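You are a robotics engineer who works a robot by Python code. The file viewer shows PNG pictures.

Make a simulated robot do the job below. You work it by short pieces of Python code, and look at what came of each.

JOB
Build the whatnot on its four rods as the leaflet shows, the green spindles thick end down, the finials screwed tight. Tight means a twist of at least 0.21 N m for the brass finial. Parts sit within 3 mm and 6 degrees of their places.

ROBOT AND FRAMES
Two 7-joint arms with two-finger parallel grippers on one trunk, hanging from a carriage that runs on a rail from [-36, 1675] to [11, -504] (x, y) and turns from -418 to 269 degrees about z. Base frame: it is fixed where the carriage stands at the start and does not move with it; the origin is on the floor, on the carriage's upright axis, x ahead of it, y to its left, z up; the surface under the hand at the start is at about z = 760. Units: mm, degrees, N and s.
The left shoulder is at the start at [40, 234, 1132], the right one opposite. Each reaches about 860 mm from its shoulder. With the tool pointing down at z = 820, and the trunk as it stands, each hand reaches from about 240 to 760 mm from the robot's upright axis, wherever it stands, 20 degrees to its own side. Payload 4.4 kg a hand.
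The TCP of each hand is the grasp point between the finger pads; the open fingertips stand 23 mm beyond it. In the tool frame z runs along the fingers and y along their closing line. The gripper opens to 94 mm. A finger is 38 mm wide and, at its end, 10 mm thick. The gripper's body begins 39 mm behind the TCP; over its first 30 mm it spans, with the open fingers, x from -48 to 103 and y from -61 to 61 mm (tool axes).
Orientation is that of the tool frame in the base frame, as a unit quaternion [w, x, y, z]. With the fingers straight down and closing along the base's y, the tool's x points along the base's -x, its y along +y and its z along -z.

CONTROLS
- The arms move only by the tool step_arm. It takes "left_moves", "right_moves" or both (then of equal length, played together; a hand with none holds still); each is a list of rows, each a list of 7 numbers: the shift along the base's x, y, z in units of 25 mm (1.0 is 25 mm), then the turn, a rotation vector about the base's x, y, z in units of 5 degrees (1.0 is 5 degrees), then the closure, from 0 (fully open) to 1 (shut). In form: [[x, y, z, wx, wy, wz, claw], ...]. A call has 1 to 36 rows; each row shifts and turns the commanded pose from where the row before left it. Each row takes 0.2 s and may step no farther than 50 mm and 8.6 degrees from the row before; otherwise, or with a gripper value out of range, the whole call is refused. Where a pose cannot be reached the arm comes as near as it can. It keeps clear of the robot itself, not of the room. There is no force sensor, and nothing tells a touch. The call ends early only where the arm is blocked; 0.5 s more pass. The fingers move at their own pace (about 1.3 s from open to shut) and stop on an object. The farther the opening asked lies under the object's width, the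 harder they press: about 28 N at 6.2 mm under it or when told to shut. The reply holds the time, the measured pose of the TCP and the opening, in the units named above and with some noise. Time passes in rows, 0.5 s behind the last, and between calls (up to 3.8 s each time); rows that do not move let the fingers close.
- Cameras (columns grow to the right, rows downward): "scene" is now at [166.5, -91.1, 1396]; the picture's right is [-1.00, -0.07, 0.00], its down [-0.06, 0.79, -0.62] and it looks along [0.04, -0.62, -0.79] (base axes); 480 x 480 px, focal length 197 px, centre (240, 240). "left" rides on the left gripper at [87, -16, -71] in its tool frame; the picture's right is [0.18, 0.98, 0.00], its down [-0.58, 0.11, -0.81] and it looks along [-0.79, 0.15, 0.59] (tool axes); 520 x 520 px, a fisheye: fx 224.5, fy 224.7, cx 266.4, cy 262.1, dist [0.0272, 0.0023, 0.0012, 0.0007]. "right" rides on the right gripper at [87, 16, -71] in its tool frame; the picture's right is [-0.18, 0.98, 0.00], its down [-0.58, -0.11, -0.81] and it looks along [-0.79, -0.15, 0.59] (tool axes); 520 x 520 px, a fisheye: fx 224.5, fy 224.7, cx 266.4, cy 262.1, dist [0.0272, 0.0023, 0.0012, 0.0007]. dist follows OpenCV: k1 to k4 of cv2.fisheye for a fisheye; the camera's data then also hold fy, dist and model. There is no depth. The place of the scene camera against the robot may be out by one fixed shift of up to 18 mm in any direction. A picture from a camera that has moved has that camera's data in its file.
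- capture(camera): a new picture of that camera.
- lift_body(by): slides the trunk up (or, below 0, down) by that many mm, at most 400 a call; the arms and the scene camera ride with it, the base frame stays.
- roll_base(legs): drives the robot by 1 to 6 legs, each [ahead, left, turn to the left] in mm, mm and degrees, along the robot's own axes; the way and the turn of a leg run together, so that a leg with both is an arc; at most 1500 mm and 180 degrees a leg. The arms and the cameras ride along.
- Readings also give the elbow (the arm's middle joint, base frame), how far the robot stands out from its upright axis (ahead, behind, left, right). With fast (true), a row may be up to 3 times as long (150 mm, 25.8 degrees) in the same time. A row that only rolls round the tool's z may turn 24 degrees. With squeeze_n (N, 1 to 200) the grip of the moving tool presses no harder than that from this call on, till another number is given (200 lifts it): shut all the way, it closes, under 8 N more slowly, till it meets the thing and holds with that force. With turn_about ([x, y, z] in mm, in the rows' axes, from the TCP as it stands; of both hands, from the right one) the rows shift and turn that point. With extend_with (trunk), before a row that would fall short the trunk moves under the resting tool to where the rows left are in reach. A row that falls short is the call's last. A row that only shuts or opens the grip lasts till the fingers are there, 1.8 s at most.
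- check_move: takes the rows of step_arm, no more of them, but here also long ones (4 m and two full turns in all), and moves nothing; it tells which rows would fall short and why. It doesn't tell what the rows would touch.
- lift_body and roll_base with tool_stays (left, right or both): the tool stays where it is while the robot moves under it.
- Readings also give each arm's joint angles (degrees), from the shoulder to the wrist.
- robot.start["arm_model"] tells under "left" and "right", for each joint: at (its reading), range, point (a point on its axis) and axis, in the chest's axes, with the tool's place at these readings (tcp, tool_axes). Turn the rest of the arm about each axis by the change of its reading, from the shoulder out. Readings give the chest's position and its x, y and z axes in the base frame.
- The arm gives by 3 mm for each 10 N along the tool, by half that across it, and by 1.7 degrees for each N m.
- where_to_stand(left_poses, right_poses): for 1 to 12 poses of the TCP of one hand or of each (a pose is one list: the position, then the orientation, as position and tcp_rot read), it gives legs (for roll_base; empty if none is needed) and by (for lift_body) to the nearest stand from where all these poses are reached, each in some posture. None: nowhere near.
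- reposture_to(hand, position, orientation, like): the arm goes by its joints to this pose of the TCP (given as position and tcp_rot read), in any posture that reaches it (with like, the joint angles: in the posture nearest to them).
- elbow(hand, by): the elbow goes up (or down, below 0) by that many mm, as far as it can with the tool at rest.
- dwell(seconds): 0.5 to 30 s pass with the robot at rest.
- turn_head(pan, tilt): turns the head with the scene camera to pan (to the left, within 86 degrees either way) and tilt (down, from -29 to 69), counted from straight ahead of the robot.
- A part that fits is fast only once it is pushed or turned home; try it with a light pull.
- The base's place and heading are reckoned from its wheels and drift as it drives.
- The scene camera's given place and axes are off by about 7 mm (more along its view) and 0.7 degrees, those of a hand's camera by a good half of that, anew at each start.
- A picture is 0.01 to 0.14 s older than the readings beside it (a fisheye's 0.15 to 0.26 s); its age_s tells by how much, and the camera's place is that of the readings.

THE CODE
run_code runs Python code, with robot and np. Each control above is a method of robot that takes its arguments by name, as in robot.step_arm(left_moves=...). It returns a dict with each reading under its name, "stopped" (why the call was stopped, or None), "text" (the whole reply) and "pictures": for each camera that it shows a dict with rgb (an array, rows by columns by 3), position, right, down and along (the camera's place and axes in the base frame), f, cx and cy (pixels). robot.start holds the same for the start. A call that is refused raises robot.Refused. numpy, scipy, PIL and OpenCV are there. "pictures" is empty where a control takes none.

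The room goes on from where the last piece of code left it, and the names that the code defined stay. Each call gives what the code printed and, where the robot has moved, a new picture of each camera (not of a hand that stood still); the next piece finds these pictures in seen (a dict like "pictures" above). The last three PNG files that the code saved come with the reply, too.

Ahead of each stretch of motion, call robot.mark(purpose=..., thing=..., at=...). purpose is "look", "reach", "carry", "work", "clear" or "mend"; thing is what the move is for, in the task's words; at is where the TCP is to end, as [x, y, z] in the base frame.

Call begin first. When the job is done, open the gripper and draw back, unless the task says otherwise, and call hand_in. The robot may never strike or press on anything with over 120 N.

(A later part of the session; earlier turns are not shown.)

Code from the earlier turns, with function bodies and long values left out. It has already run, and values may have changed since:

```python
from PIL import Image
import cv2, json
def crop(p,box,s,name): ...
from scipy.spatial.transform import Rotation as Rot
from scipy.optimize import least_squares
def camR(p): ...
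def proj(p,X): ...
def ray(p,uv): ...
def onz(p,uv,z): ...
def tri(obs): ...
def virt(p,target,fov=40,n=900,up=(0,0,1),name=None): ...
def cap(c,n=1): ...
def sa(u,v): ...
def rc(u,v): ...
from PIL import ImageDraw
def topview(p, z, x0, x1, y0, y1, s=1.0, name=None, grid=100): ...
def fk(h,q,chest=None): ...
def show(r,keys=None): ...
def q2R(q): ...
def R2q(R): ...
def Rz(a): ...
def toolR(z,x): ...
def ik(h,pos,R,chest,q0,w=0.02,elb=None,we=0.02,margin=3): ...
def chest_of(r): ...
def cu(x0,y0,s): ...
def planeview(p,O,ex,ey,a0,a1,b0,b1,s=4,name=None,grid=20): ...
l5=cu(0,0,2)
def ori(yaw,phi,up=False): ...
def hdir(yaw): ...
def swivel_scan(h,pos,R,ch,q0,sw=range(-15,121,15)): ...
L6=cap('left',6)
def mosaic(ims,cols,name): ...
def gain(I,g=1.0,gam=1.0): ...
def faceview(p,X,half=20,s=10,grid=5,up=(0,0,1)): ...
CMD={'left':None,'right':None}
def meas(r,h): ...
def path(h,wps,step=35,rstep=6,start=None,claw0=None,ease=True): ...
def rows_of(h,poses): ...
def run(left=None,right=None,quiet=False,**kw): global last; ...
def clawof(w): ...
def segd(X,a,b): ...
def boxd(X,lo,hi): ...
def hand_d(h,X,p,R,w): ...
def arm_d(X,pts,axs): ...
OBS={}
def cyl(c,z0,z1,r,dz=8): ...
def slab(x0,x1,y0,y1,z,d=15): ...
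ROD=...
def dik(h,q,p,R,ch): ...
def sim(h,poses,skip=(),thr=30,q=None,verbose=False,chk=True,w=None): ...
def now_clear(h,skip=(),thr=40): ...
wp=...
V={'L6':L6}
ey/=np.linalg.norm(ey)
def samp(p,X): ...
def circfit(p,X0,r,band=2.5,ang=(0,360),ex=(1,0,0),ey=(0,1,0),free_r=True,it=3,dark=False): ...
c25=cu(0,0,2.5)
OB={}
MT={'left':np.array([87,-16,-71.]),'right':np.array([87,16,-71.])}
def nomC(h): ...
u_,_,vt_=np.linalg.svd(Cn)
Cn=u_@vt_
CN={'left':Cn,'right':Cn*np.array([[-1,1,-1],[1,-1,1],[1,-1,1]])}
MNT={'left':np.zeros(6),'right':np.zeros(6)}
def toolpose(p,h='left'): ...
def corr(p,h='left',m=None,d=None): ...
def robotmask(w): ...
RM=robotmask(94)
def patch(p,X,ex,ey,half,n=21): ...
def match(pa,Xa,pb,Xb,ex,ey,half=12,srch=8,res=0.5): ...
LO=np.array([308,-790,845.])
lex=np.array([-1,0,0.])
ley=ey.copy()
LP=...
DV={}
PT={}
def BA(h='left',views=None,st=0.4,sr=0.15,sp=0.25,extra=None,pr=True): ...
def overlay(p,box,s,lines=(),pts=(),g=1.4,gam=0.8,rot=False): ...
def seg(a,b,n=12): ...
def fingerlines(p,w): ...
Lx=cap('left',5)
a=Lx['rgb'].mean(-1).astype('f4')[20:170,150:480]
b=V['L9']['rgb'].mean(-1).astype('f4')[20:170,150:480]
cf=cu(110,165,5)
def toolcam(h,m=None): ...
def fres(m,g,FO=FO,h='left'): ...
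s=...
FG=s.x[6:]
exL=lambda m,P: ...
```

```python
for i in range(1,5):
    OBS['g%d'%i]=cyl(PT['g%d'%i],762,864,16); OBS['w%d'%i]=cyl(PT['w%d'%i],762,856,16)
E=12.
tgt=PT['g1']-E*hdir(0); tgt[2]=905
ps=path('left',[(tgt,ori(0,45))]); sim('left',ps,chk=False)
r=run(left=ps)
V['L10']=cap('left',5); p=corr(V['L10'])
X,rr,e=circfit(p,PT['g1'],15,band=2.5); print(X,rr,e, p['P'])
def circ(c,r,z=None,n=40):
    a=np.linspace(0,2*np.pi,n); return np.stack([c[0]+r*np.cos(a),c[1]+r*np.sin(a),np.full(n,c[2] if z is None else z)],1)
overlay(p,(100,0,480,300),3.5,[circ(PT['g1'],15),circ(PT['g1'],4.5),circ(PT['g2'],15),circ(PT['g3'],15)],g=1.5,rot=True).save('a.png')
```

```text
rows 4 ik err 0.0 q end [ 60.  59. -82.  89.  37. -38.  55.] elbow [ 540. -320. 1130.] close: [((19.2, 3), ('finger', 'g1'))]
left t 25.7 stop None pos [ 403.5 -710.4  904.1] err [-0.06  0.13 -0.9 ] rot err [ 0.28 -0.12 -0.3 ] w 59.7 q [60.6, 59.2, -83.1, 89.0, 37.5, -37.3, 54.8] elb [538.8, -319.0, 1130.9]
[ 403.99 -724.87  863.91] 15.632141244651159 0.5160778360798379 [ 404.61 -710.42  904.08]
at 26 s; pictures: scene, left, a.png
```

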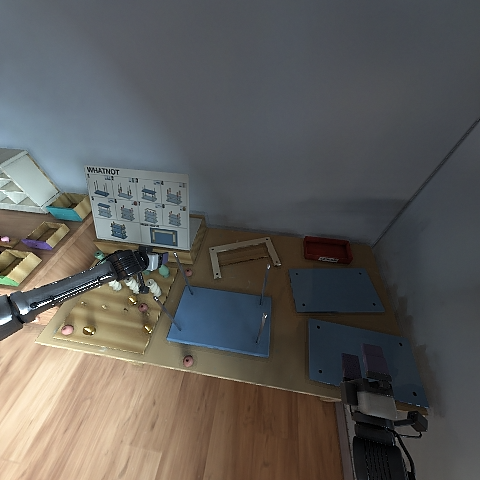

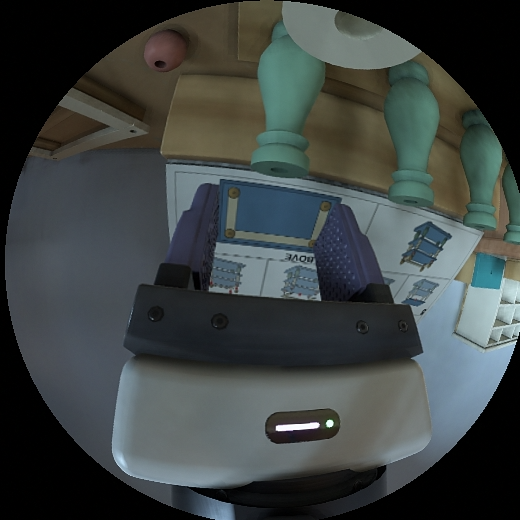

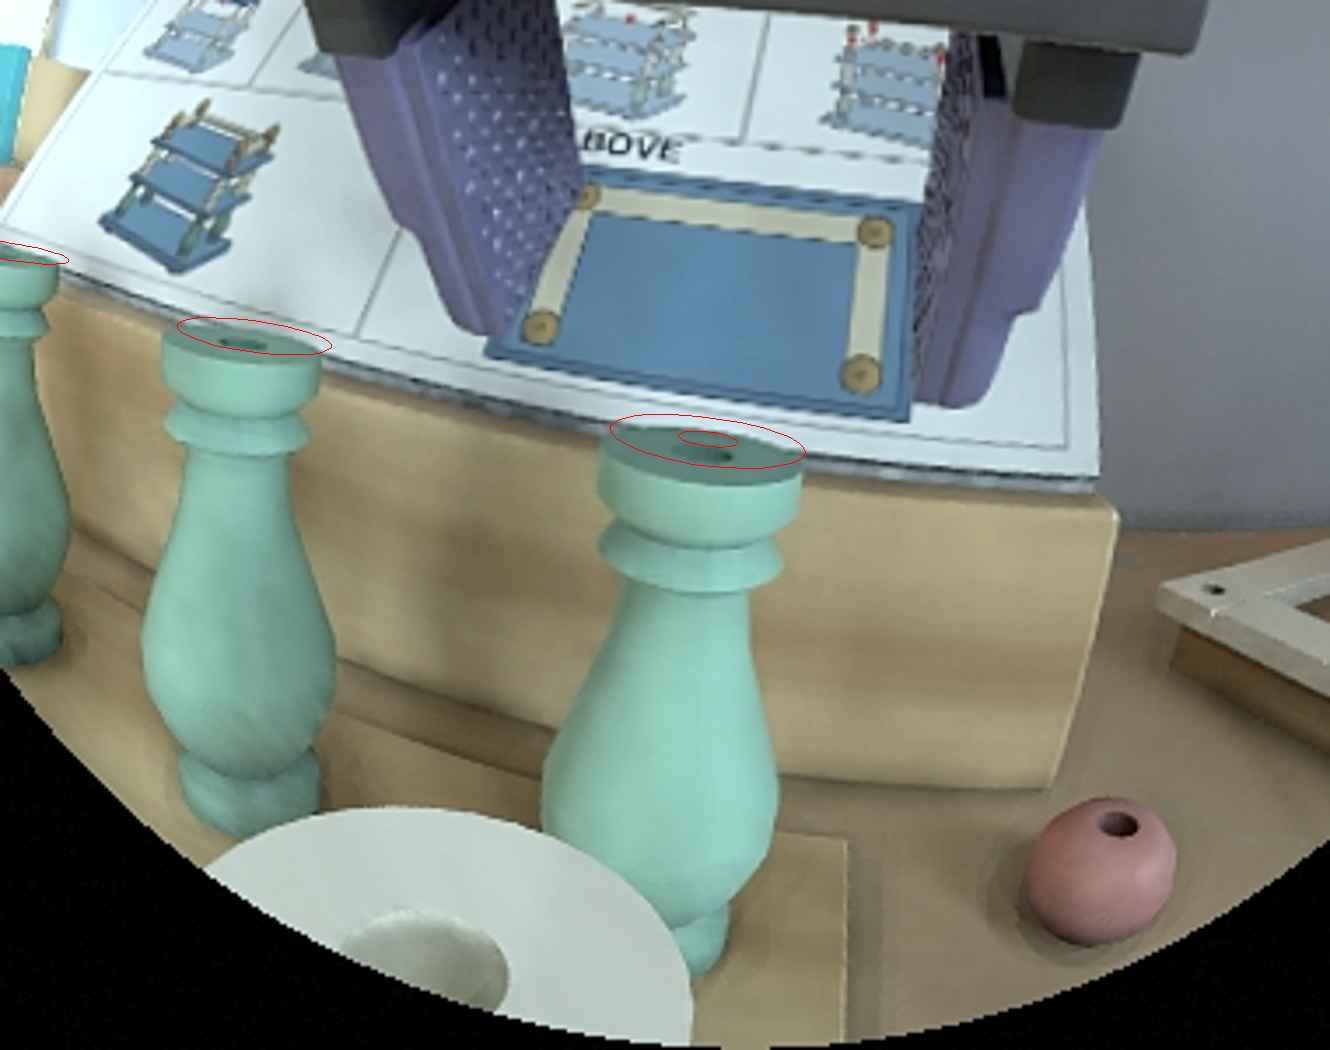

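```python
Lx=cap('left',5)
def shift(A,B,box=(150,20,480,170)):
    x0,y0,x1,y1=box
    return cv2.phaseCorrelate(A['rgb'].mean(-1).astype('f4')[y0:y1,x0:x1],B['rgb'].mean(-1).astype('f4')[y0:y1,x0:x1])
print(shift(Lx,V['L10']),Lx['position'],V['L10']['position'],Lx['age_s'],shift(seen['left'],V['L10']))
p=corr(Lx)
def addleaf(vn,ref='L8',srch=10):
    n=0
    pa=corr(V[ref],d=DV.get(ref)); pb=corr(V[vn],d=DV.get(vn))
    for f,X in PT.items():
        if not f.startswith('lf') or (ref,f) not in OB: continue
        m=match(pa,X,pb,X,lex,ley,14,srch)
        if m and m[1]>0.85: OB[(vn,f)]=proj(pb,m[0]); n+=1
    return n
V['L10']=Lx
print(addleaf('L10'))
cr=lambda u,v:[480-u/3.5-0.5,300-v/3.5-0.5]
for f,uv in {'g1':(702,454),'g2':(242,343),'bB':(1120,824),'rh2':(1214,589)}.items(): OB[('L10',f)]=np.array(cr(*uv))
BA(extra=exL,st=1.0,sr=0.2)
for f in PT:
    if not f.startswith('lf'): print(f,PT[f])
```

```text
((-0.0004250270555417046, 0.005360956539519179), 0.9952972858923453) [ 389.  -598.6  893.2] [ 389.  -598.6  893.2] 0.248 ((0.0013162710612277806, 0.0006123164567100048), 0.9974783606705843)
2
mount [-5.1  -3.07  2.6  -0.28 -0.02 -0.13] +- [0.29 0.26 0.26 0.11 0.18 0.13]
L10 6 [ 0.08 -0.47  1.25 -0.13 -0.04  0.02] rms 0.05 []
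L6 19 [ 0.25  0.31  0.36  0.02 -0.03 -0.02] rms 0.08 []
L7 19 [-2.48 -0.33 -0.2  -0.28  0.23 -0.07] rms 0.09 []
L8 31 [ 0.51 -0.78 -1.38  0.04  0.01 -0.  ] rms 0.07 []
L9 22 [ 0.8   1.5  -0.08  0.51 -0.07  0.01] rms 0.05 []
bB [ 312.11 -744.27  781.59]
g1 [ 403.83 -719.8   863.43]
g2 [ 489.95 -717.36  863.71]
g3 [ 577.73 -716.76  862.27]
g4 [ 664.18 -714.14  862.52]
rh1 [ 184.24 -747.41  786.38]
rh2 [ 236.06 -868.32  786.43]
rh3 [ -56.71 -850.77  787.72]
rh4 [  -5.47 -971.17  787.85]
s2BL [-142.5  -803.6   790.03]
s2BR [-402.62 -852.21  788.95]
s2FL [-166.57 -675.28  788.1 ]
s2FR [-426.46 -722.85  788.32]
w1 [ 401.96 -633.19  854.35]
w2 [ 488.13 -631.15  854.03]
w3 [ 575.34 -629.12  852.93]
w4 [ 669.6  -630.13  846.24]
at 26 s; pictures: none, as the robot has not moved
```

```python
print([robot.capture(camera='left')['pictures']['left']['age_s'] for i in range(4)])
r=robot.dwell(seconds=0.5); show(r,['left_p','left_t','left_j','time']); last=r
Lx=cap('left',5); print(shift(Lx,V['L10']),Lx['position'],V['L10']['position'])
a=corr(Lx); print(a['P']-CMD['left'][0],np.degrees(Rot.from_matrix(a['R']@CMD['left'][1].T).as_rotvec()))
a=corr(V['L10']); print(a['P']-CMD['left'][0],np.degrees(Rot.from_matrix(a['R']@CMD['left'][1].T).as_rotvec()))
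```

```text
[0.248, 0.248, 0.248, 0.248]
stopped: None
  time_s 26.2
  left_position [403.4, -710.1, 904.5]
  left_tcp_rot [0.269, 0.656, 0.652, -0.269]
  left_joint angles [60.6, 59.3, -83.1, 89.1, 37.5, -37.5, 54.8]
((-0.05198689641264309, 0.02723081150679718), 0.5043803867763943) [ 389.  -598.3  893.6] [ 389.  -598.6  893.2]
[ 1.09  0.41 -0.55] [ 0.25 -0.1  -0.17]
[ 1.04  0.11 -0.92] [ 0.23 -0.07 -0.19]
at 26 s; pictures: scene
```

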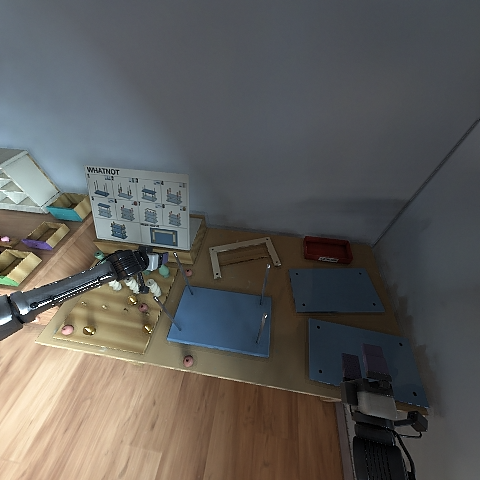

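```python
def shift(A,B,uv,h=14,s=8):
    u,v=int(round(uv[0])),int(round(uv[1]))
    a=cv2.resize(A['rgb'].mean(-1).astype('f4')[v-h:v+h+1,u-h:u+h+1],None,fx=5,fy=5,interpolation=cv2.INTER_CUBIC); b=cv2.resize(B['rgb'].mean(-1).astype('f4')[v-h-s:v+h+s+1,u-h-s:u+h+s+1],None,fx=5,fy=5,interpolation=cv2.INTER_CUBIC)
    c=cv2.matchTemplate(b,a,cv2.TM_CCOEFF_NORMED); j,i=np.unravel_index(c.argmax(),c.shape); return np.array([i/5-s,j/5-s]),float(c.max())
for f in ['g1','g2','bB','rh2']: print(f,shift(V['L10'],Lx,OB[('L10',f)]))
print('leaf',shift(V['L10'],Lx,(236,195)))
for f in ['g1','g2','bB','rh2']: OB[('L11',f)]=OB[('L10',f)]+shift(V['L10'],Lx,OB[('L10',f)])[0]
V['L11']=Lx
RM[176:290,222:318]=1
print(addleaf('L11'),addleaf('L10'))
```

```text
g1 (array([-8.,  8.]), 0.4653722941875458)
g2 (array([-4.2,  8. ]), 0.771770179271698)
bB (array([-5.8,  4.4]), 0.9877138137817383)
rh2 (array([-3.4,  3.6]), 0.9593847990036011)
leaf (array([-2.6,  6.6]), 0.9594435691833496)
4 4
at 26 s; pictures: none, as the robot has not moved
```

```python
p=corr(V['L11'])
overlay(p,(100,0,480,300),3.5,[circ(PT['g1'],15),circ(PT['g1'],4.5),circ(PT['g2'],15),circ(PT['g3'],15)],pts=[PT['bB'],PT['rh2']],g=1.5,rot=True).save('a.png')
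```

```text
at 26 s; pictures: a.png
```

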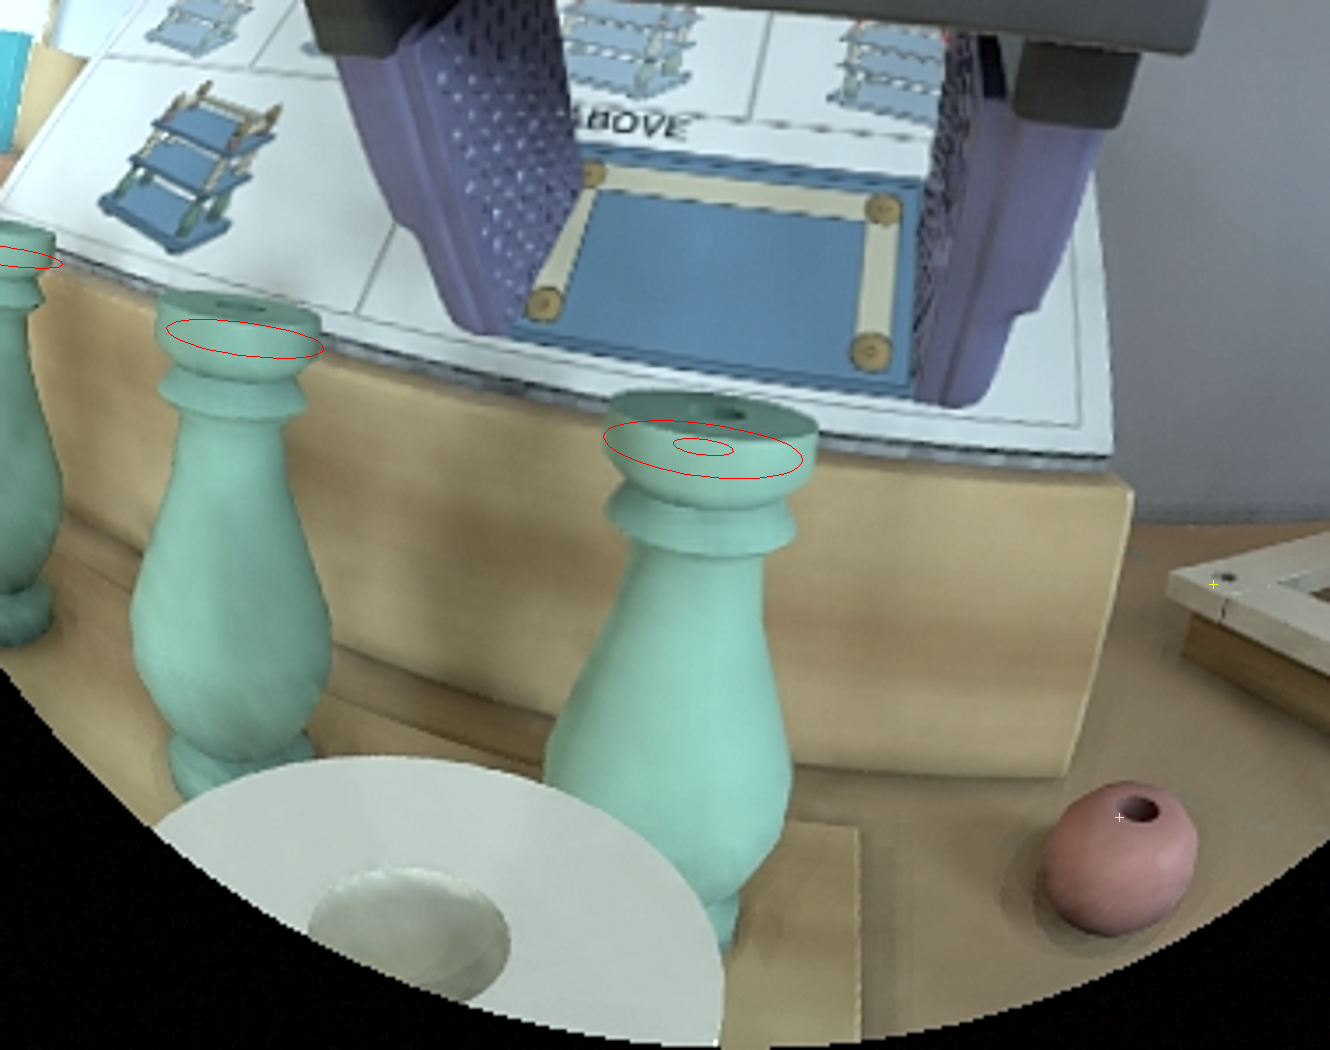

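```python
LAG={}
def lagdir(a,b):
    d=np.r_[np.array(a[0],float)-np.array(b[0],float),np.degrees(Rot.from_matrix(a[1]@b[1].T).as_rotvec())]; return d/np.linalg.norm(d[:3])
w0=([-55,-529.7,1135.1],ori(0,90))
LAG['L7']=lagdir(w0,wp[0]); LAG['L8']=lagdir(wp[0],wp[1]); LAG['L9']=lagdir(wp[1],wp[2]); LAG['L10']=lagdir(wp[2],(tgt,ori(0,45))); LAG['L6']=np.array([0,1.,0,0,0,0])
from scipy.sparse import lil_matrix
def BA(h='left',views=None,st=0.4,sr=0.12,sp=0.25,extra=None,pr=True,show_from=0):
    ob={k:v for k,v in OB.items() if k[0] in V and (views is None or k[0] in views) and k[0][0]==h[0].upper()}
    fs=sorted({f for _,f in ob}); fs=[f for f in fs if sum(1 for v,g in ob if g==f)>1]
    vs=[v for v in V if any(u==v and f in fs for u,f in ob)]
    X0=[PT[f] if f in PT else tri([(corr(V[v],h),ob[(v,g)]) for v,g in ob if g==f])[0] for f in fs]
    by={v:([fs.index(f) for (u,f) in ob if u==v and f in fs],np.array([ob[(u,f)] for (u,f) in ob if u==v and f in fs])) for v in vs}
    nv=len(vs); Wv=[]
    for v in vs:
        C=np.diag([st]*3+[sr]*3)**2
        if v in LAG: C=C*4+np.outer(LAG[v],LAG[v])*(8 if v!='L6' else 2)**2
        Wv.append(np.linalg.cholesky(np.linalg.inv(C)).T)
    def f(x):
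        m=x[:6]; D=x[6:6+6*nv].reshape(-1,6); X=x[6+6*nv:].reshape(-1,3); e=[]
        for i,v in enumerate(vs): e.append(((proj(corr(V[v],h,m,D[i]),X[by[v][0]])-by[v][1])/sp).ravel()); e.append(Wv[i]@D[i])
        e+=[m[:3]/4,m[3:]/0.4]
        if extra: e.append(extra(m,dict(zip(fs,X))))
        return np.concatenate(e)
    x0=np.concatenate([MNT[h]]+[DV.get(v,np.zeros(6)) for v in vs]+X0)
    s=least_squares(f,x0,loss='soft_l1',f_scale=2,max_nfev=40); x=s.x
    cov=np.linalg.inv(s.jac.T@s.jac); sd=np.sqrt(np.diag(cov))
    MNT[h]=x[:6]
    for i,v in enumerate(vs): DV[v]=x[6+6*i:12+6*i]
    for i,(f_,X) in enumerate(zip(fs,x[6+6*nv:].reshape(-1,3))): PT[f_]=X; SD[f_]=sd[6+6*nv+3*i:9+6*nv+3*i]
    if pr:
        print('mount',x[:6],'+-',sd[:6])
        for v in vs[show_from:]:
            e=proj(corr(V[v],h,None,DV[v]),np.array([PT[fs[i]] for i in by[v][0]]))-by[v][1]
            print(v,len(e),DV[v],'rms',np.sqrt((e**2).mean()).round(2),[(fs[i],q) for i,q in zip(by[v][0],e) if np.abs(q).max()>0.8])
SD={}
for f,uv in {'g1':(713,414),'g2':(241,306),'bB':(1138,809),'rh2':(1227,577)}.items(): OB[('L11',f)]=np.array(cr(*uv))
p11=corr(V['L11'])
X,rr,e=circfit(p11,onz(p11,cr(410,935),861),4.5,band=1.2); print(X,rr,e); OB[('L11','w1')]=proj(p11,X)
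# leaflet finial dots
for k,(a9,a8,a10,a11) in enumerate([((620,343),(713,357),(861,374),(871,352)),((608,431),(706,415),(874,232),(883,209)),((798,375),(828,382),(541,326),(545,304))]):
    for vn,uv in (('L9',c25(*a9)),('L8',c25(*a8)),('L10',cr(*a10)),('L11',cr(*a11))):
        p=corr(V[vn]); n_=np.cross(lex,ley); d=ray(p,uv); X0=p['position']+d*((PT['lf0']-p['position'])@n_)/(d@n_)
        X,rr,e=circfit(p,X0,5.7,band=2,ex=lex,ey=ley); OB[(vn,'dot%d'%k)]=proj(p,X)
BA(extra=exL)
for f in PT:
    if not f.startswith('lf'): print(f,PT[f],SD[f])
```

```text
[ 399.56 -628.8   861.  ] 3.85852668530144 0.4813145381230841
mount [-5.14 -3.4   2.67 -0.46 -0.03 -0.2 ] +- [0.27 0.27 0.25 0.11 0.16 0.14]
L6 19 [ 0.75  0.05  0.08  0.1  -0.14  0.11] rms 0.09 []
L7 19 [-3.75  0.09  0.34 -0.19  0.09  0.04] rms 0.09 []
L8 34 [-1.53  0.58  0.5   0.14 -0.08  0.01] rms 0.1 []
L9 25 [-1.29  3.62  4.76  0.88 -0.14 -0.02] rms 0.06 []
L10 11 [-1.63  3.    7.22  0.18 -0.2  -0.09] rms 0.18 []
L11 12 [-0.13 -0.2  -0.2   0.01 -0.04  0.02] rms 0.18 []
bB [ 311.36 -739.76  787.4 ] [0.56 0.84 0.69]
g1 [ 402.07 -714.73  869.78] [0.41 0.75 0.47]
g2 [ 486.73 -711.82  870.51] [0.65 0.73 0.53]
g3 [ 572.66 -710.69  869.75] [2.01 1.64 1.67]
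g4 [ 657.9  -708.05  870.12] [2.57 1.57 1.63]
rh1 [ 184.93 -743.86  790.63] [0.68 1.14 1.17]
rh2 [ 236.37 -862.01  791.93] [0.78 1.18 0.98]
rh3 [ -53.46 -846.84  791.03] [1.02 1.84 1.86]
rh4 [  -2.22 -965.06  791.81] [1.09 1.82 1.7 ]
s2BL [-138.56 -800.32  793.08] [1.21 1.95 2.08]
s2BR [-396.68 -850.18  789.77] [4.23 4.29 4.47]
s2FL [-163.01 -673.6   790.72] [1.34 1.94 2.62]
s2FR [-420.87 -721.99  789.11] [4.51 3.33 4.58]
w1 [ 399.74 -629.96  859.54] [0.6  0.81 1.08]
w2 [ 485.58 -627.72  859.2 ] [1.17 0.9  1.51]
w3 [ 571.68 -625.29  858.81] [1.95 1.05 1.91]
w4 [ 664.42 -625.8   853.05] [3.33 1.34 2.55]
dot0 [ 377.82 -809.63  869.96] [0.52 1.04 0.61]
dot1 [ 378.09 -831.96  908.25] [0.54 0.99 0.61]
dot2 [ 467.11 -808.07  870.43] [0.67 1.08 0.65]
at 26 s; pictures: none, as the robot has not moved
```

```python
OFF={'left':np.array([1.1,0.3,-0.6]),'right':np.zeros(3)}
def go(h,wps,hold=2,skip=(),thr=15,dry=False,quiet=False,extra=None,**kw):
    wps=[((None if w[0] is None else np.array(w[0],float)-OFF[h]),)+tuple(w[1:]) for w in wps]
    pk={k:kw.pop(k) for k in ['step','rstep','ease'] if k in kw}
    ps=path(h,wps,**pk)
    if extra: ps=ps+[(ps[-1][0],ps[-1][1],c) for c in extra]
    ps=ps+[ps[-1]]*hold
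    if dry: return sim(h,ps,skip=skip,thr=max(thr,30))
    r=None
    for i in range(0,len(ps),36):
        r=run(**{h:ps[i:i+36]},quiet=quiet,**kw)
        if r['stopped']: break
    return r
NV=[12]
def look(h='left',n=4):
    name='%s%d'%(h[0].upper(),NV[0]); NV[0]+=1; V[name]=cap(h,n); p=corr(V[name],h); p['name']=name
    print(name,'P',p['P'],'P-cmd',p['P']-CMD[h][0],'rot',np.degrees(Rot.from_matrix(p['R']@CMD[h][1].T).as_rotvec()))
    return p
for i in range(1,5):
    OBS['g%d'%i]=cyl(PT['g%d'%i],762,870,16); OBS['w%d'%i]=cyl(PT['w%d'%i],762,860,16)
tgt=PT['g1']-E*hdir(0); tgt[2]=859
go('left',[(tgt,ori(0,45))],dry=True,step=20)
r=go('left',[(tgt,ori(0,45))],step=20)
pg=look()
overlay(pg,(100,0,480,300),3.5,[circ(PT['g1'],15),circ(PT['g2'],15),circ(PT['g3'],15)],g=1.5,rot=True).save('a.png')
```

```text
rows 6 ik err 0.0 q end [ 56.  57. -83.  86.  31. -34.  60.] elbow [ 532. -321. 1108.] close: [((12.9, 5), ('finger', 'g1')), ((13.1, 5), ('body', 'w1')), ((14.4, 1), ('cam', 'w1')), ((18.5, 5), ('bracket', 'w1')), ((23.6, 5), ('body', 'w2')), ((24.6, 0), ('finger', 'g2')), ((28.6, 3), ('body', 'g1'))]
every row is in reach
left t 27.5 stop None pos [ 401.6 -703.8  859.6] err [ 0.63 -0.77  0.  ] rot err [ 0.28 -0.12 -0.3 ] w 59.7 q [55.2, 57.0, -82.0, 85.7, 31.7, -34.2, 58.4] elb [532.8, -317.7, 1108.8]
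L12 P [ 402.09 -703.2   859.63] P-cmd [ 1.12 -0.17  0.03] rot [ 0.2   0.   -0.16]
at 28 s; pictures: scene, left, a.png
```

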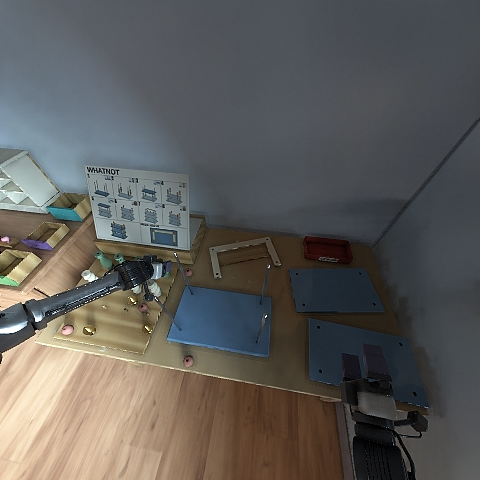

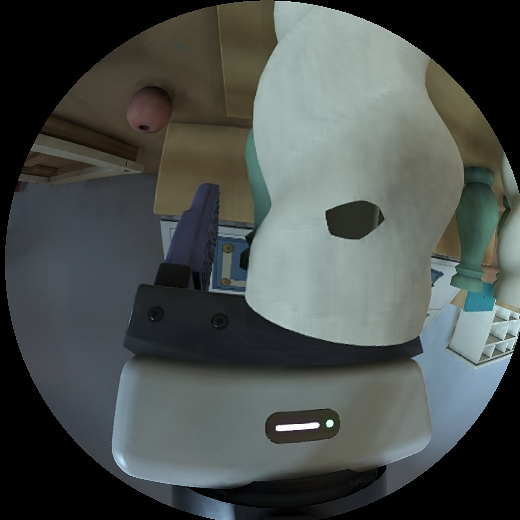

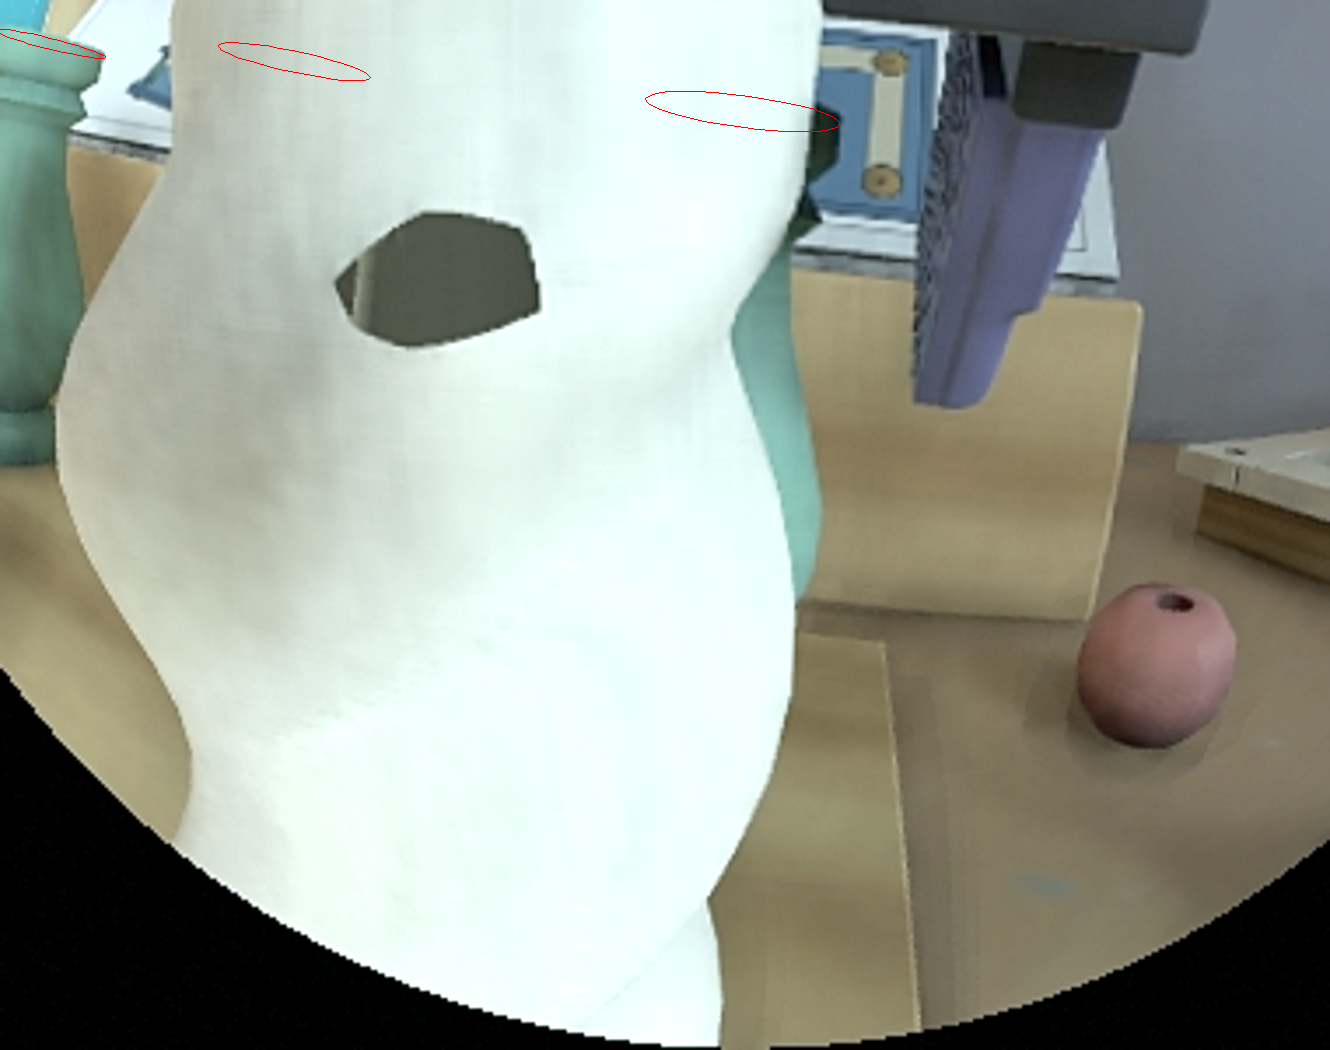

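```python
def grip(h,c,**kw):
    p,R=CMD[h]; return run(**{h:[(p,R,c)]},**kw)
def here(h): return CMD[h][0]+OFF[h]
r=grip('left',1.0)
pgc=look()
robot.mark(purpose='carry',thing='green spindle',at=[243,-622,885])
r=go('left',[(here('left')+[0,0,25],None,None,12),(here('left')+[0,0,130],None)])
pl=look()
overlay(pl,(100,0,480,300),3.5,[],g=1.5,rot=True).save('a.png')
```

```text
left t 28.7 stop None pos [ 401.8 -703.8  860. ] err [ 0.83 -0.77  0.4 ] rot err [-0.15 -0.14 -0.12] w 26.0 q [54.9, 57.0, -81.6, 85.8, 30.7, -34.3, 59.1] elb [530.5, -317.6, 1107.6]
L13 P [ 402.15 -702.99  859.46] P-cmd [ 1.18  0.04 -0.14] rot [-0.12 -0.1   0.03]
left t 30.6 stop None pos [ 400.8 -704.3  988.3] err [-0.17 -1.27 -1.3 ] rot err [-0.08 -0.21 -0.09] w 26.0 q [67.2, 63.8, -80.6, 98.0, 44.5, -46.3, 50.9] elb [560.3, -311.2, 1164.4]
L14 P [ 400.48 -704.58  989.78] P-cmd [-0.49 -1.55  0.18] rot [-0.23 -0.07 -0.  ]
at 31 s; pictures: scene, left, a.png
```

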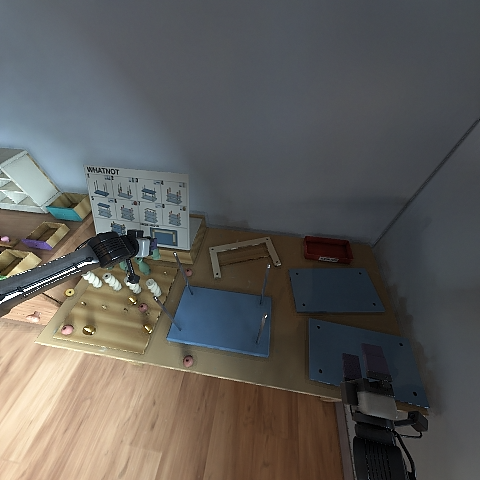

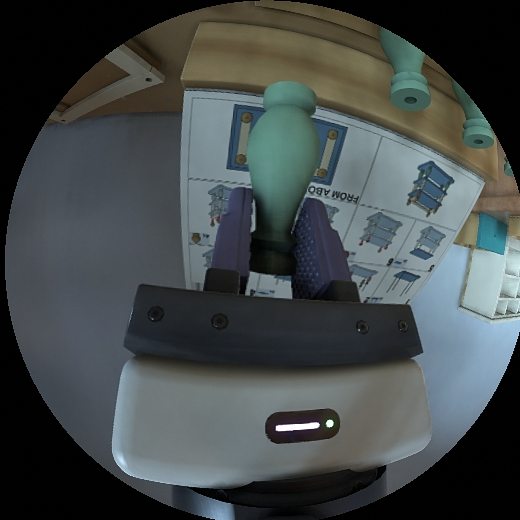

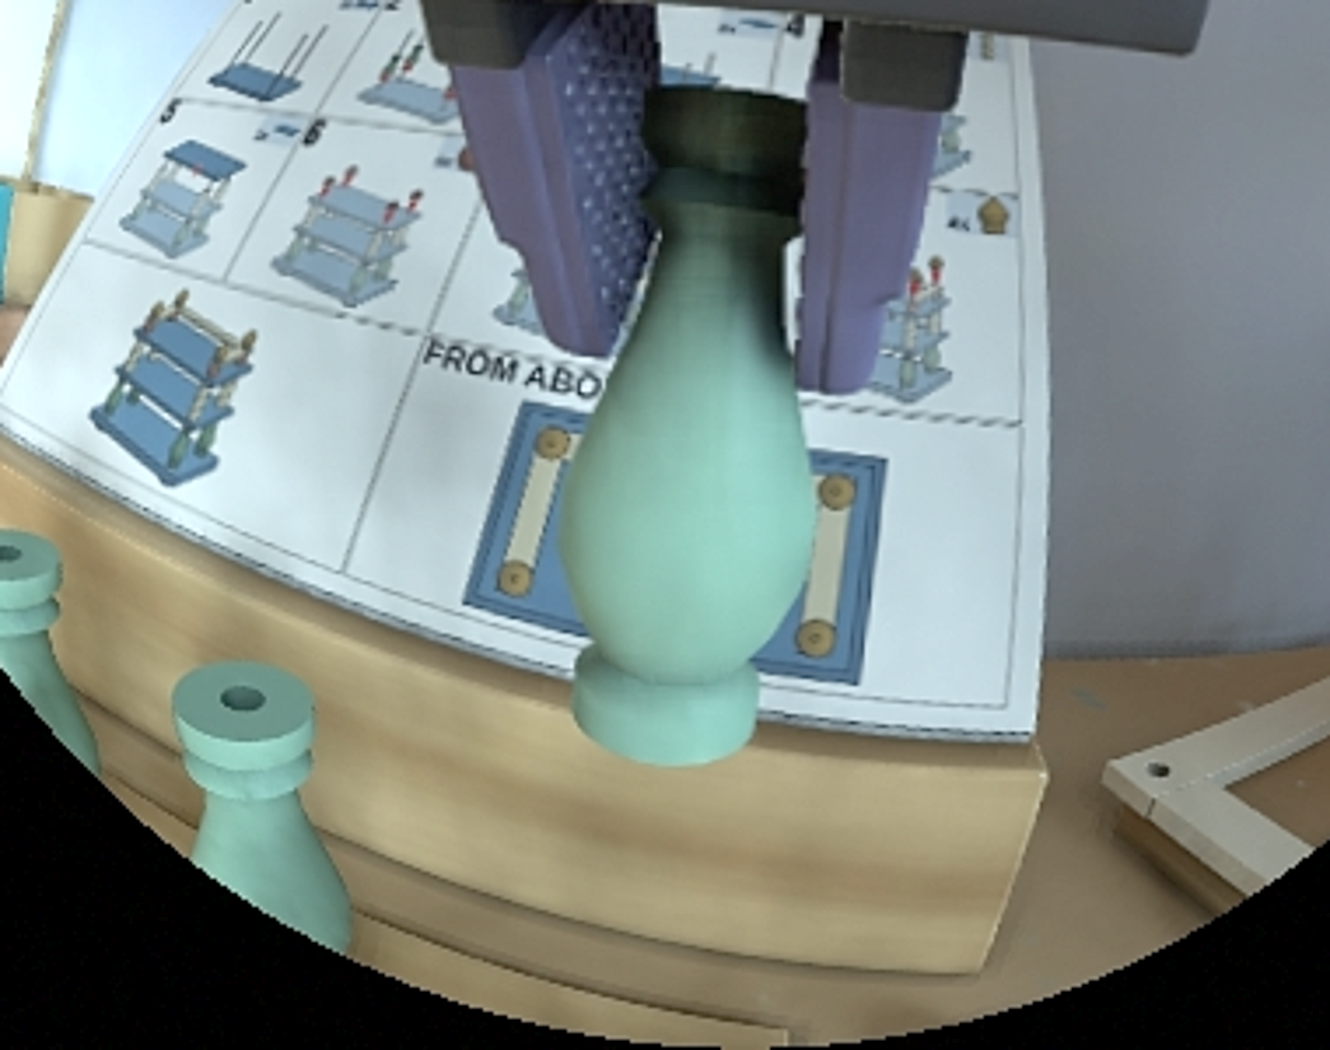

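```python
def vw(vn): 
    p=corr(V[vn],'left' if vn[0]=='L' else 'right',d=DV.get(vn)); p['name']=vn; return p
def add_dots(vn,ks):
    p=vw(vn)
    for k in ks:
        X,rr,e=circfit(p,PT['dot%d'%k],5.7,band=2,ex=lex,ey=ley); OB[(vn,'dot%d'%k)]=proj(p,X); print(vn,k,X-PT['dot%d'%k],round(rr,2),round(e,2))
def add_holes(vn,fs,r=4.5,band=2.5):
    p=vw(vn)
    for f in fs:
        X,rr,e=circfit(p,PT[f],r,band=band,dark=True); OB[(vn,f)]=proj(p,X); print(vn,f,X-PT[f],round(rr,2),round(e,2))
add_dots('L14',[0,1,2]); add_holes('L14',['g2','g3','rh2'])
add_dots('L12',[0,1]); OB[('L12','bB')]=np.array(cr(1176,601)); OB[('L12','rh2')]=np.array(cr(1236,451))
RM=np.zeros((520,520),'u1'); cv2.circle(RM,(266,262),250,1,-1); cv2.fillPoly(RM,[np.array([[100,282],[200,262],[215,182],[245,182],[245,80],[325,80],[328,196],[362,285],[430,290],[450,520],[100,520]])],0)
print(addleaf('L14'))
BA(extra=exL,show_from=4)
for f in ['g1','g2','g3','g4','w1','bB']: print(f,PT[f],SD[f])
pgc=vw('L12'); TOP=pgc['R'].T@(PT['g1']-pgc['P']); AX=pgc['R'].T@np.array([0,0,-1.]); print(TOP,AX)
p=vw('L14'); top=p['P']+p['R']@TOP; print(top-p['P'])
for H in (100,104,108):
    X,rr,e=circfit(p,top+[0,0,-H],15,band=3,ang=(20,160)); print(H,X-top,rr,e)
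    X,rr,e=circfit(p,top+[0,0,-H],15,band=3,ang=(20,160),free_r=False); print(H,X-top,rr,e)
overlay(p,(230,60,350,290),5,[circ(top,15),circ(top+[0,0,-10],15),circ(top+[0,0,-104],15),circ(top+[0,0,-94],15)],g=1.8,rot=True).save('a.png')
```

```text
L14 0 [-0.55 -0.58  1.02] 5.67 0.37
L14 1 [-0.71 -0.56  0.98] 5.47 0.21
L14 2 [-0.59 -0.48  0.85] 5.55 0.41
L14 g2 [ 0.22 -1.43  0.  ] 4.7 0.1
L14 g3 [ 0.7  -1.08  0.  ] 4.53 0.15
L14 rh2 [-1.79 -2.72  0.  ] 4.82 0.3
L12 0 [-0.18 -0.54  0.95] 5.66 0.31
L12 1 [-0.1  -0.5   0.89] 5.29 0.31
7
mount [-5.18 -3.37  2.6  -0.48  0.02 -0.16] +- [0.25 0.27 0.24 0.1  0.14 0.13]
L10 11 [-1.87  3.    7.69  0.19 -0.1  -0.09] rms 0.16 []
L11 12 [-0.36 -0.2   0.23  0.01  0.05  0.02] rms 0.21 []
L12 4 [ 0.18 -0.17 -0.3  -0.03 -0.12 -0.05] rms 0.11 []
L14 13 [ 0.02  0.32 -0.32  0.08 -0.06  0.06] rms 0.06 []
g1 [ 401.81 -714.7   870.22] [0.32 0.68 0.38]
g2 [ 486.62 -711.98  870.85] [0.52 0.61 0.44]
g3 [ 571.55 -709.93  870.89] [1.49 1.09 1.04]
g4 [ 657.39 -707.97  870.67] [2.53 1.51 1.54]
w1 [ 399.5  -629.93  860.01] [0.53 0.76 1.01]
bB [ 311.09 -739.26  788.2 ] [0.47 0.76 0.52]
[-15.71  -0.4    0.26] [ 0.71 -0.    0.71]
[ -0.41 -11.27  10.95]
100 [   1.06    0.95 -100.  ] 14.828585082888004 0.08627683480934209
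100 [   1.05    0.72 -100.  ] 15 0.0952393595468849
104 [   2.06   -4.93 -104.  ] 15.581578729242963 0.09441340682925992
104 [   2.09   -4.19 -104.  ] 15 0.15621023587679536
108 [  -0.5     1.99 -108.  ] 14.512073918503278 0.7910574244900526
108 [  -0.66    1.24 -108.  ] 15 0.7500734349128461
at 31 s; pictures: a.png
```

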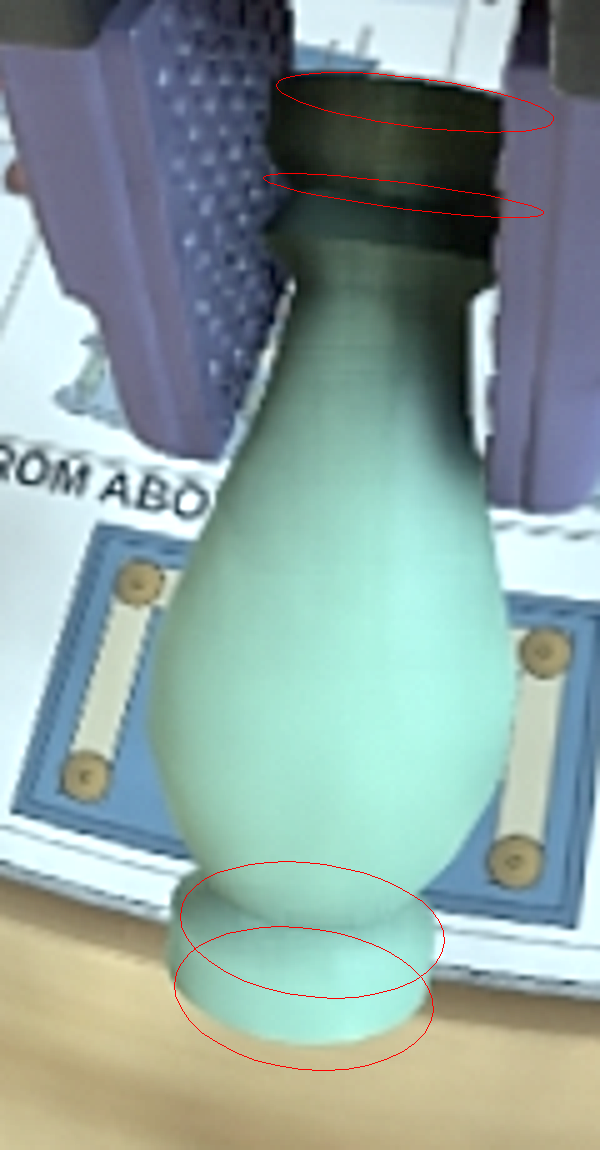

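```python
FOOT=p['R'].T@(top+np.array([1.06,0.95,-100])-p['P']); print(FOOT)
RT={'FR':[('L6',l5(675,331)),('L7',c25(189,219))],'BR':[('L6',l5(586,538)),('L7',c25(319,525))],'FL':[('L6',l5(1015,452)),('L7',c25(1134,365))],'BL':[('L6',l5(895,562)),('L8',c25(423,410))]}
ims=[]
for k,o in RT.items():
    X,e=tri([(vw(v),uv) for v,uv in o]); print(k,X,e); ROD[k]=X
def rodpic(p,X,half=12,s=14,extra=()):
    a=np.asarray(X,float)-p['position']; dist=np.linalg.norm(a); a/=dist; r=np.cross(a,[0,0,1]); r/=np.linalg.norm(r); u=np.cross(r,a)
    I=gain(planeview(p,X,r,u,-half,half,-half*1.5,half*0.5+6,s,grid=0),1.6,.75); D=ImageDraw.Draw(I)
    def T(Y):
        d=Y-p['position']; Y=p['position']+d*(dist/(d@a))[:,None]; return [(((y-X)@r+half)*s,(half*0.5+6-(y-X)@u)*s) for y in Y]
    for ln in [circ(X,3),circ(X,4,X[2]-1),circ(X,4,X[2]-14)]+list(extra): D.line(T(ln),fill=(255,0,0))
    return I
mosaic([rodpic(vw(v),ROD[k]) for k,o in RT.items() for v,uv in o],4,'a.png')
```

```text
[55.85  0.43 70.12]
FR [  -8.25 -514.65 1061.46] [array([ 0., -0.]), array([-0. ,  0.1])]
BR [  -5.8  -645.02 1061.18] [array([ 0. , -0.3]), array([-0. ,  0.3])]
FL [ 250.9  -507.9  1062.74] [array([-0.,  0.]), array([ 0., -0.])]
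BL [ 253.61 -637.8  1062.84] [array([-0. ,  0.3]), array([ 0. , -0.6])]
at 31 s; pictures: a.png
```

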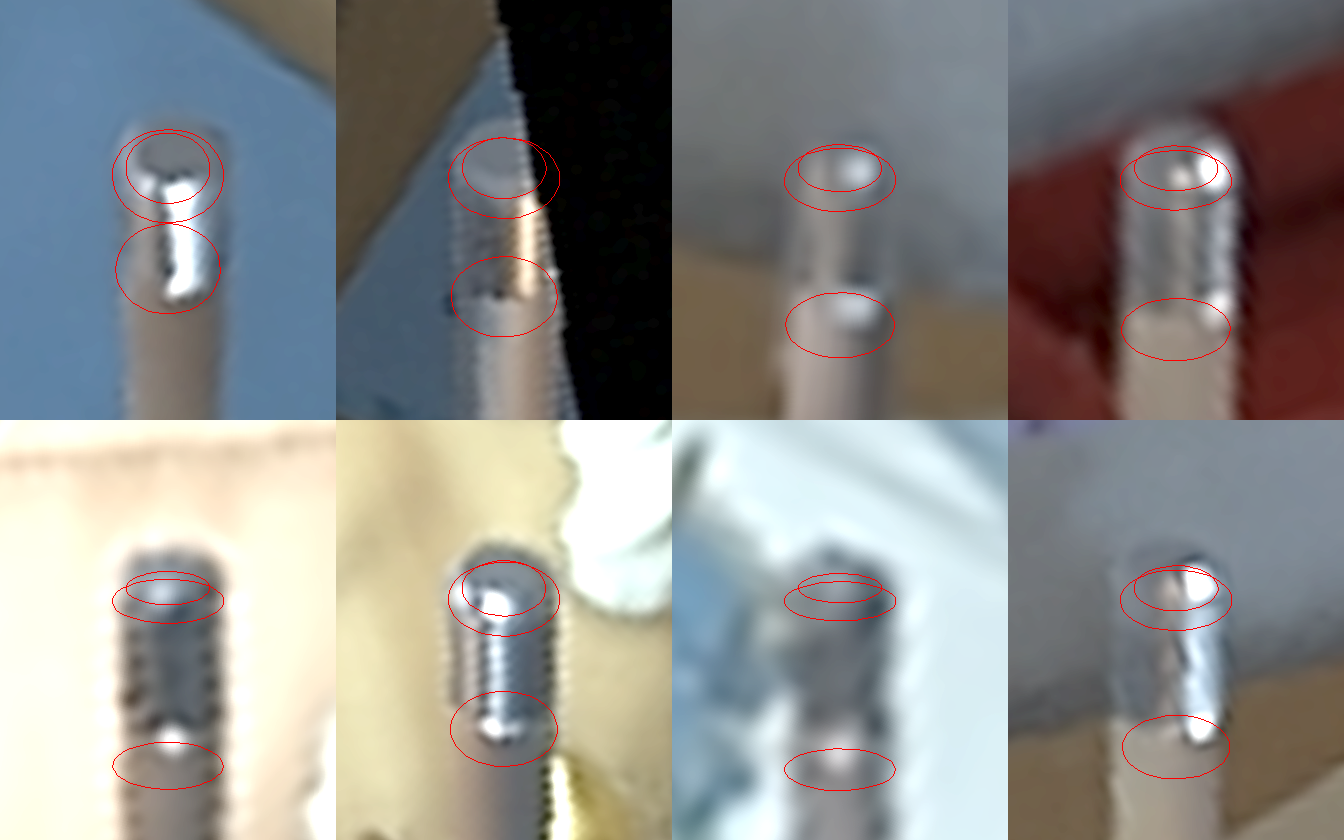

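```python
for k in ROD: ROD[k][2]=1063.5; OBS['rod'+k]=cyl(ROD[k],790,1064,4)
OBS.pop('g1')
def tcp_for(foot_w,R,F): return np.asarray(foot_w,float)-R@F
Rp=ori(45,45)
hov=tcp_for(ROD['BL']+[0,0,18],Rp,FOOT); print(hov)
w1=([325,-650,1145],ori(15,45))
go('left',[w1,(hov+[15,0,3],ori(40,45)),(hov,Rp),(hov-[0,0,290],Rp)],dry=True)
r=go('left',[w1]); pa=look()
r=go('left',[(hov+[15,0,3],ori(40,45)),(hov,Rp,None,15)]); pb=look()
f=pb['P']+pb['R']@FOOT
mosaic([overlay(pa,(120,0,400,220),2.5,[circ(ROD['BL'],4)],rot=True),overlay(pb,(120,0,400,220),2.5,[circ(ROD['BL'],4),circ(f,14.8)],rot=True),rodpic(pa,ROD['BL']),rodpic(pb,ROD['BL'])],2,'a.png')
```

```text
[ 260.44 -630.36 1170.57]
rows 22 ik err 0.0 q end [ 58.  58. -86. 100.  67. -25.   1.] elbow [ 536. -317. 1116.] close: [((-5.0, 13), ('finger', 'rodBL')), ((8.7, 19), ('box', 'rodBL')), ((13.6, 15), ('body', 'rodBL'))]
every row is in reach
left t 32.7 stop None pos [ 325.5 -648.8 1145.5] err [ 1.6  1.5 -0.1] rot err [-0.13 -0.11 -0.16] w 26.0 q [82.5, 68.1, -76.7, 115.3, 64.2, -59.4, 37.8] elb [570.6, -294.1, 1219.6]
L15 P [ 325.03 -648.59 1145.27] P-cmd [ 1.13  1.71 -0.33] rot [-0.14 -0.05 -0.15]
left t 34.6 stop None pos [ 260.5 -630.1 1170.6] err [ 1.16  0.56 -0.57] rot err [-0.26 -0.31  0.2 ] w 26.0 q [83.4, 64.8, -73.3, 113.6, 87.8, -56.1, 4.9] elb [560.5, -315.5, 1223.1]
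L16 P [ 260.63 -631.01 1172.6 ] P-cmd [ 1.29 -0.36  1.43] rot [-0.19 -0.18  0.29]
at 35 s; pictures: scene, left, a.png
```

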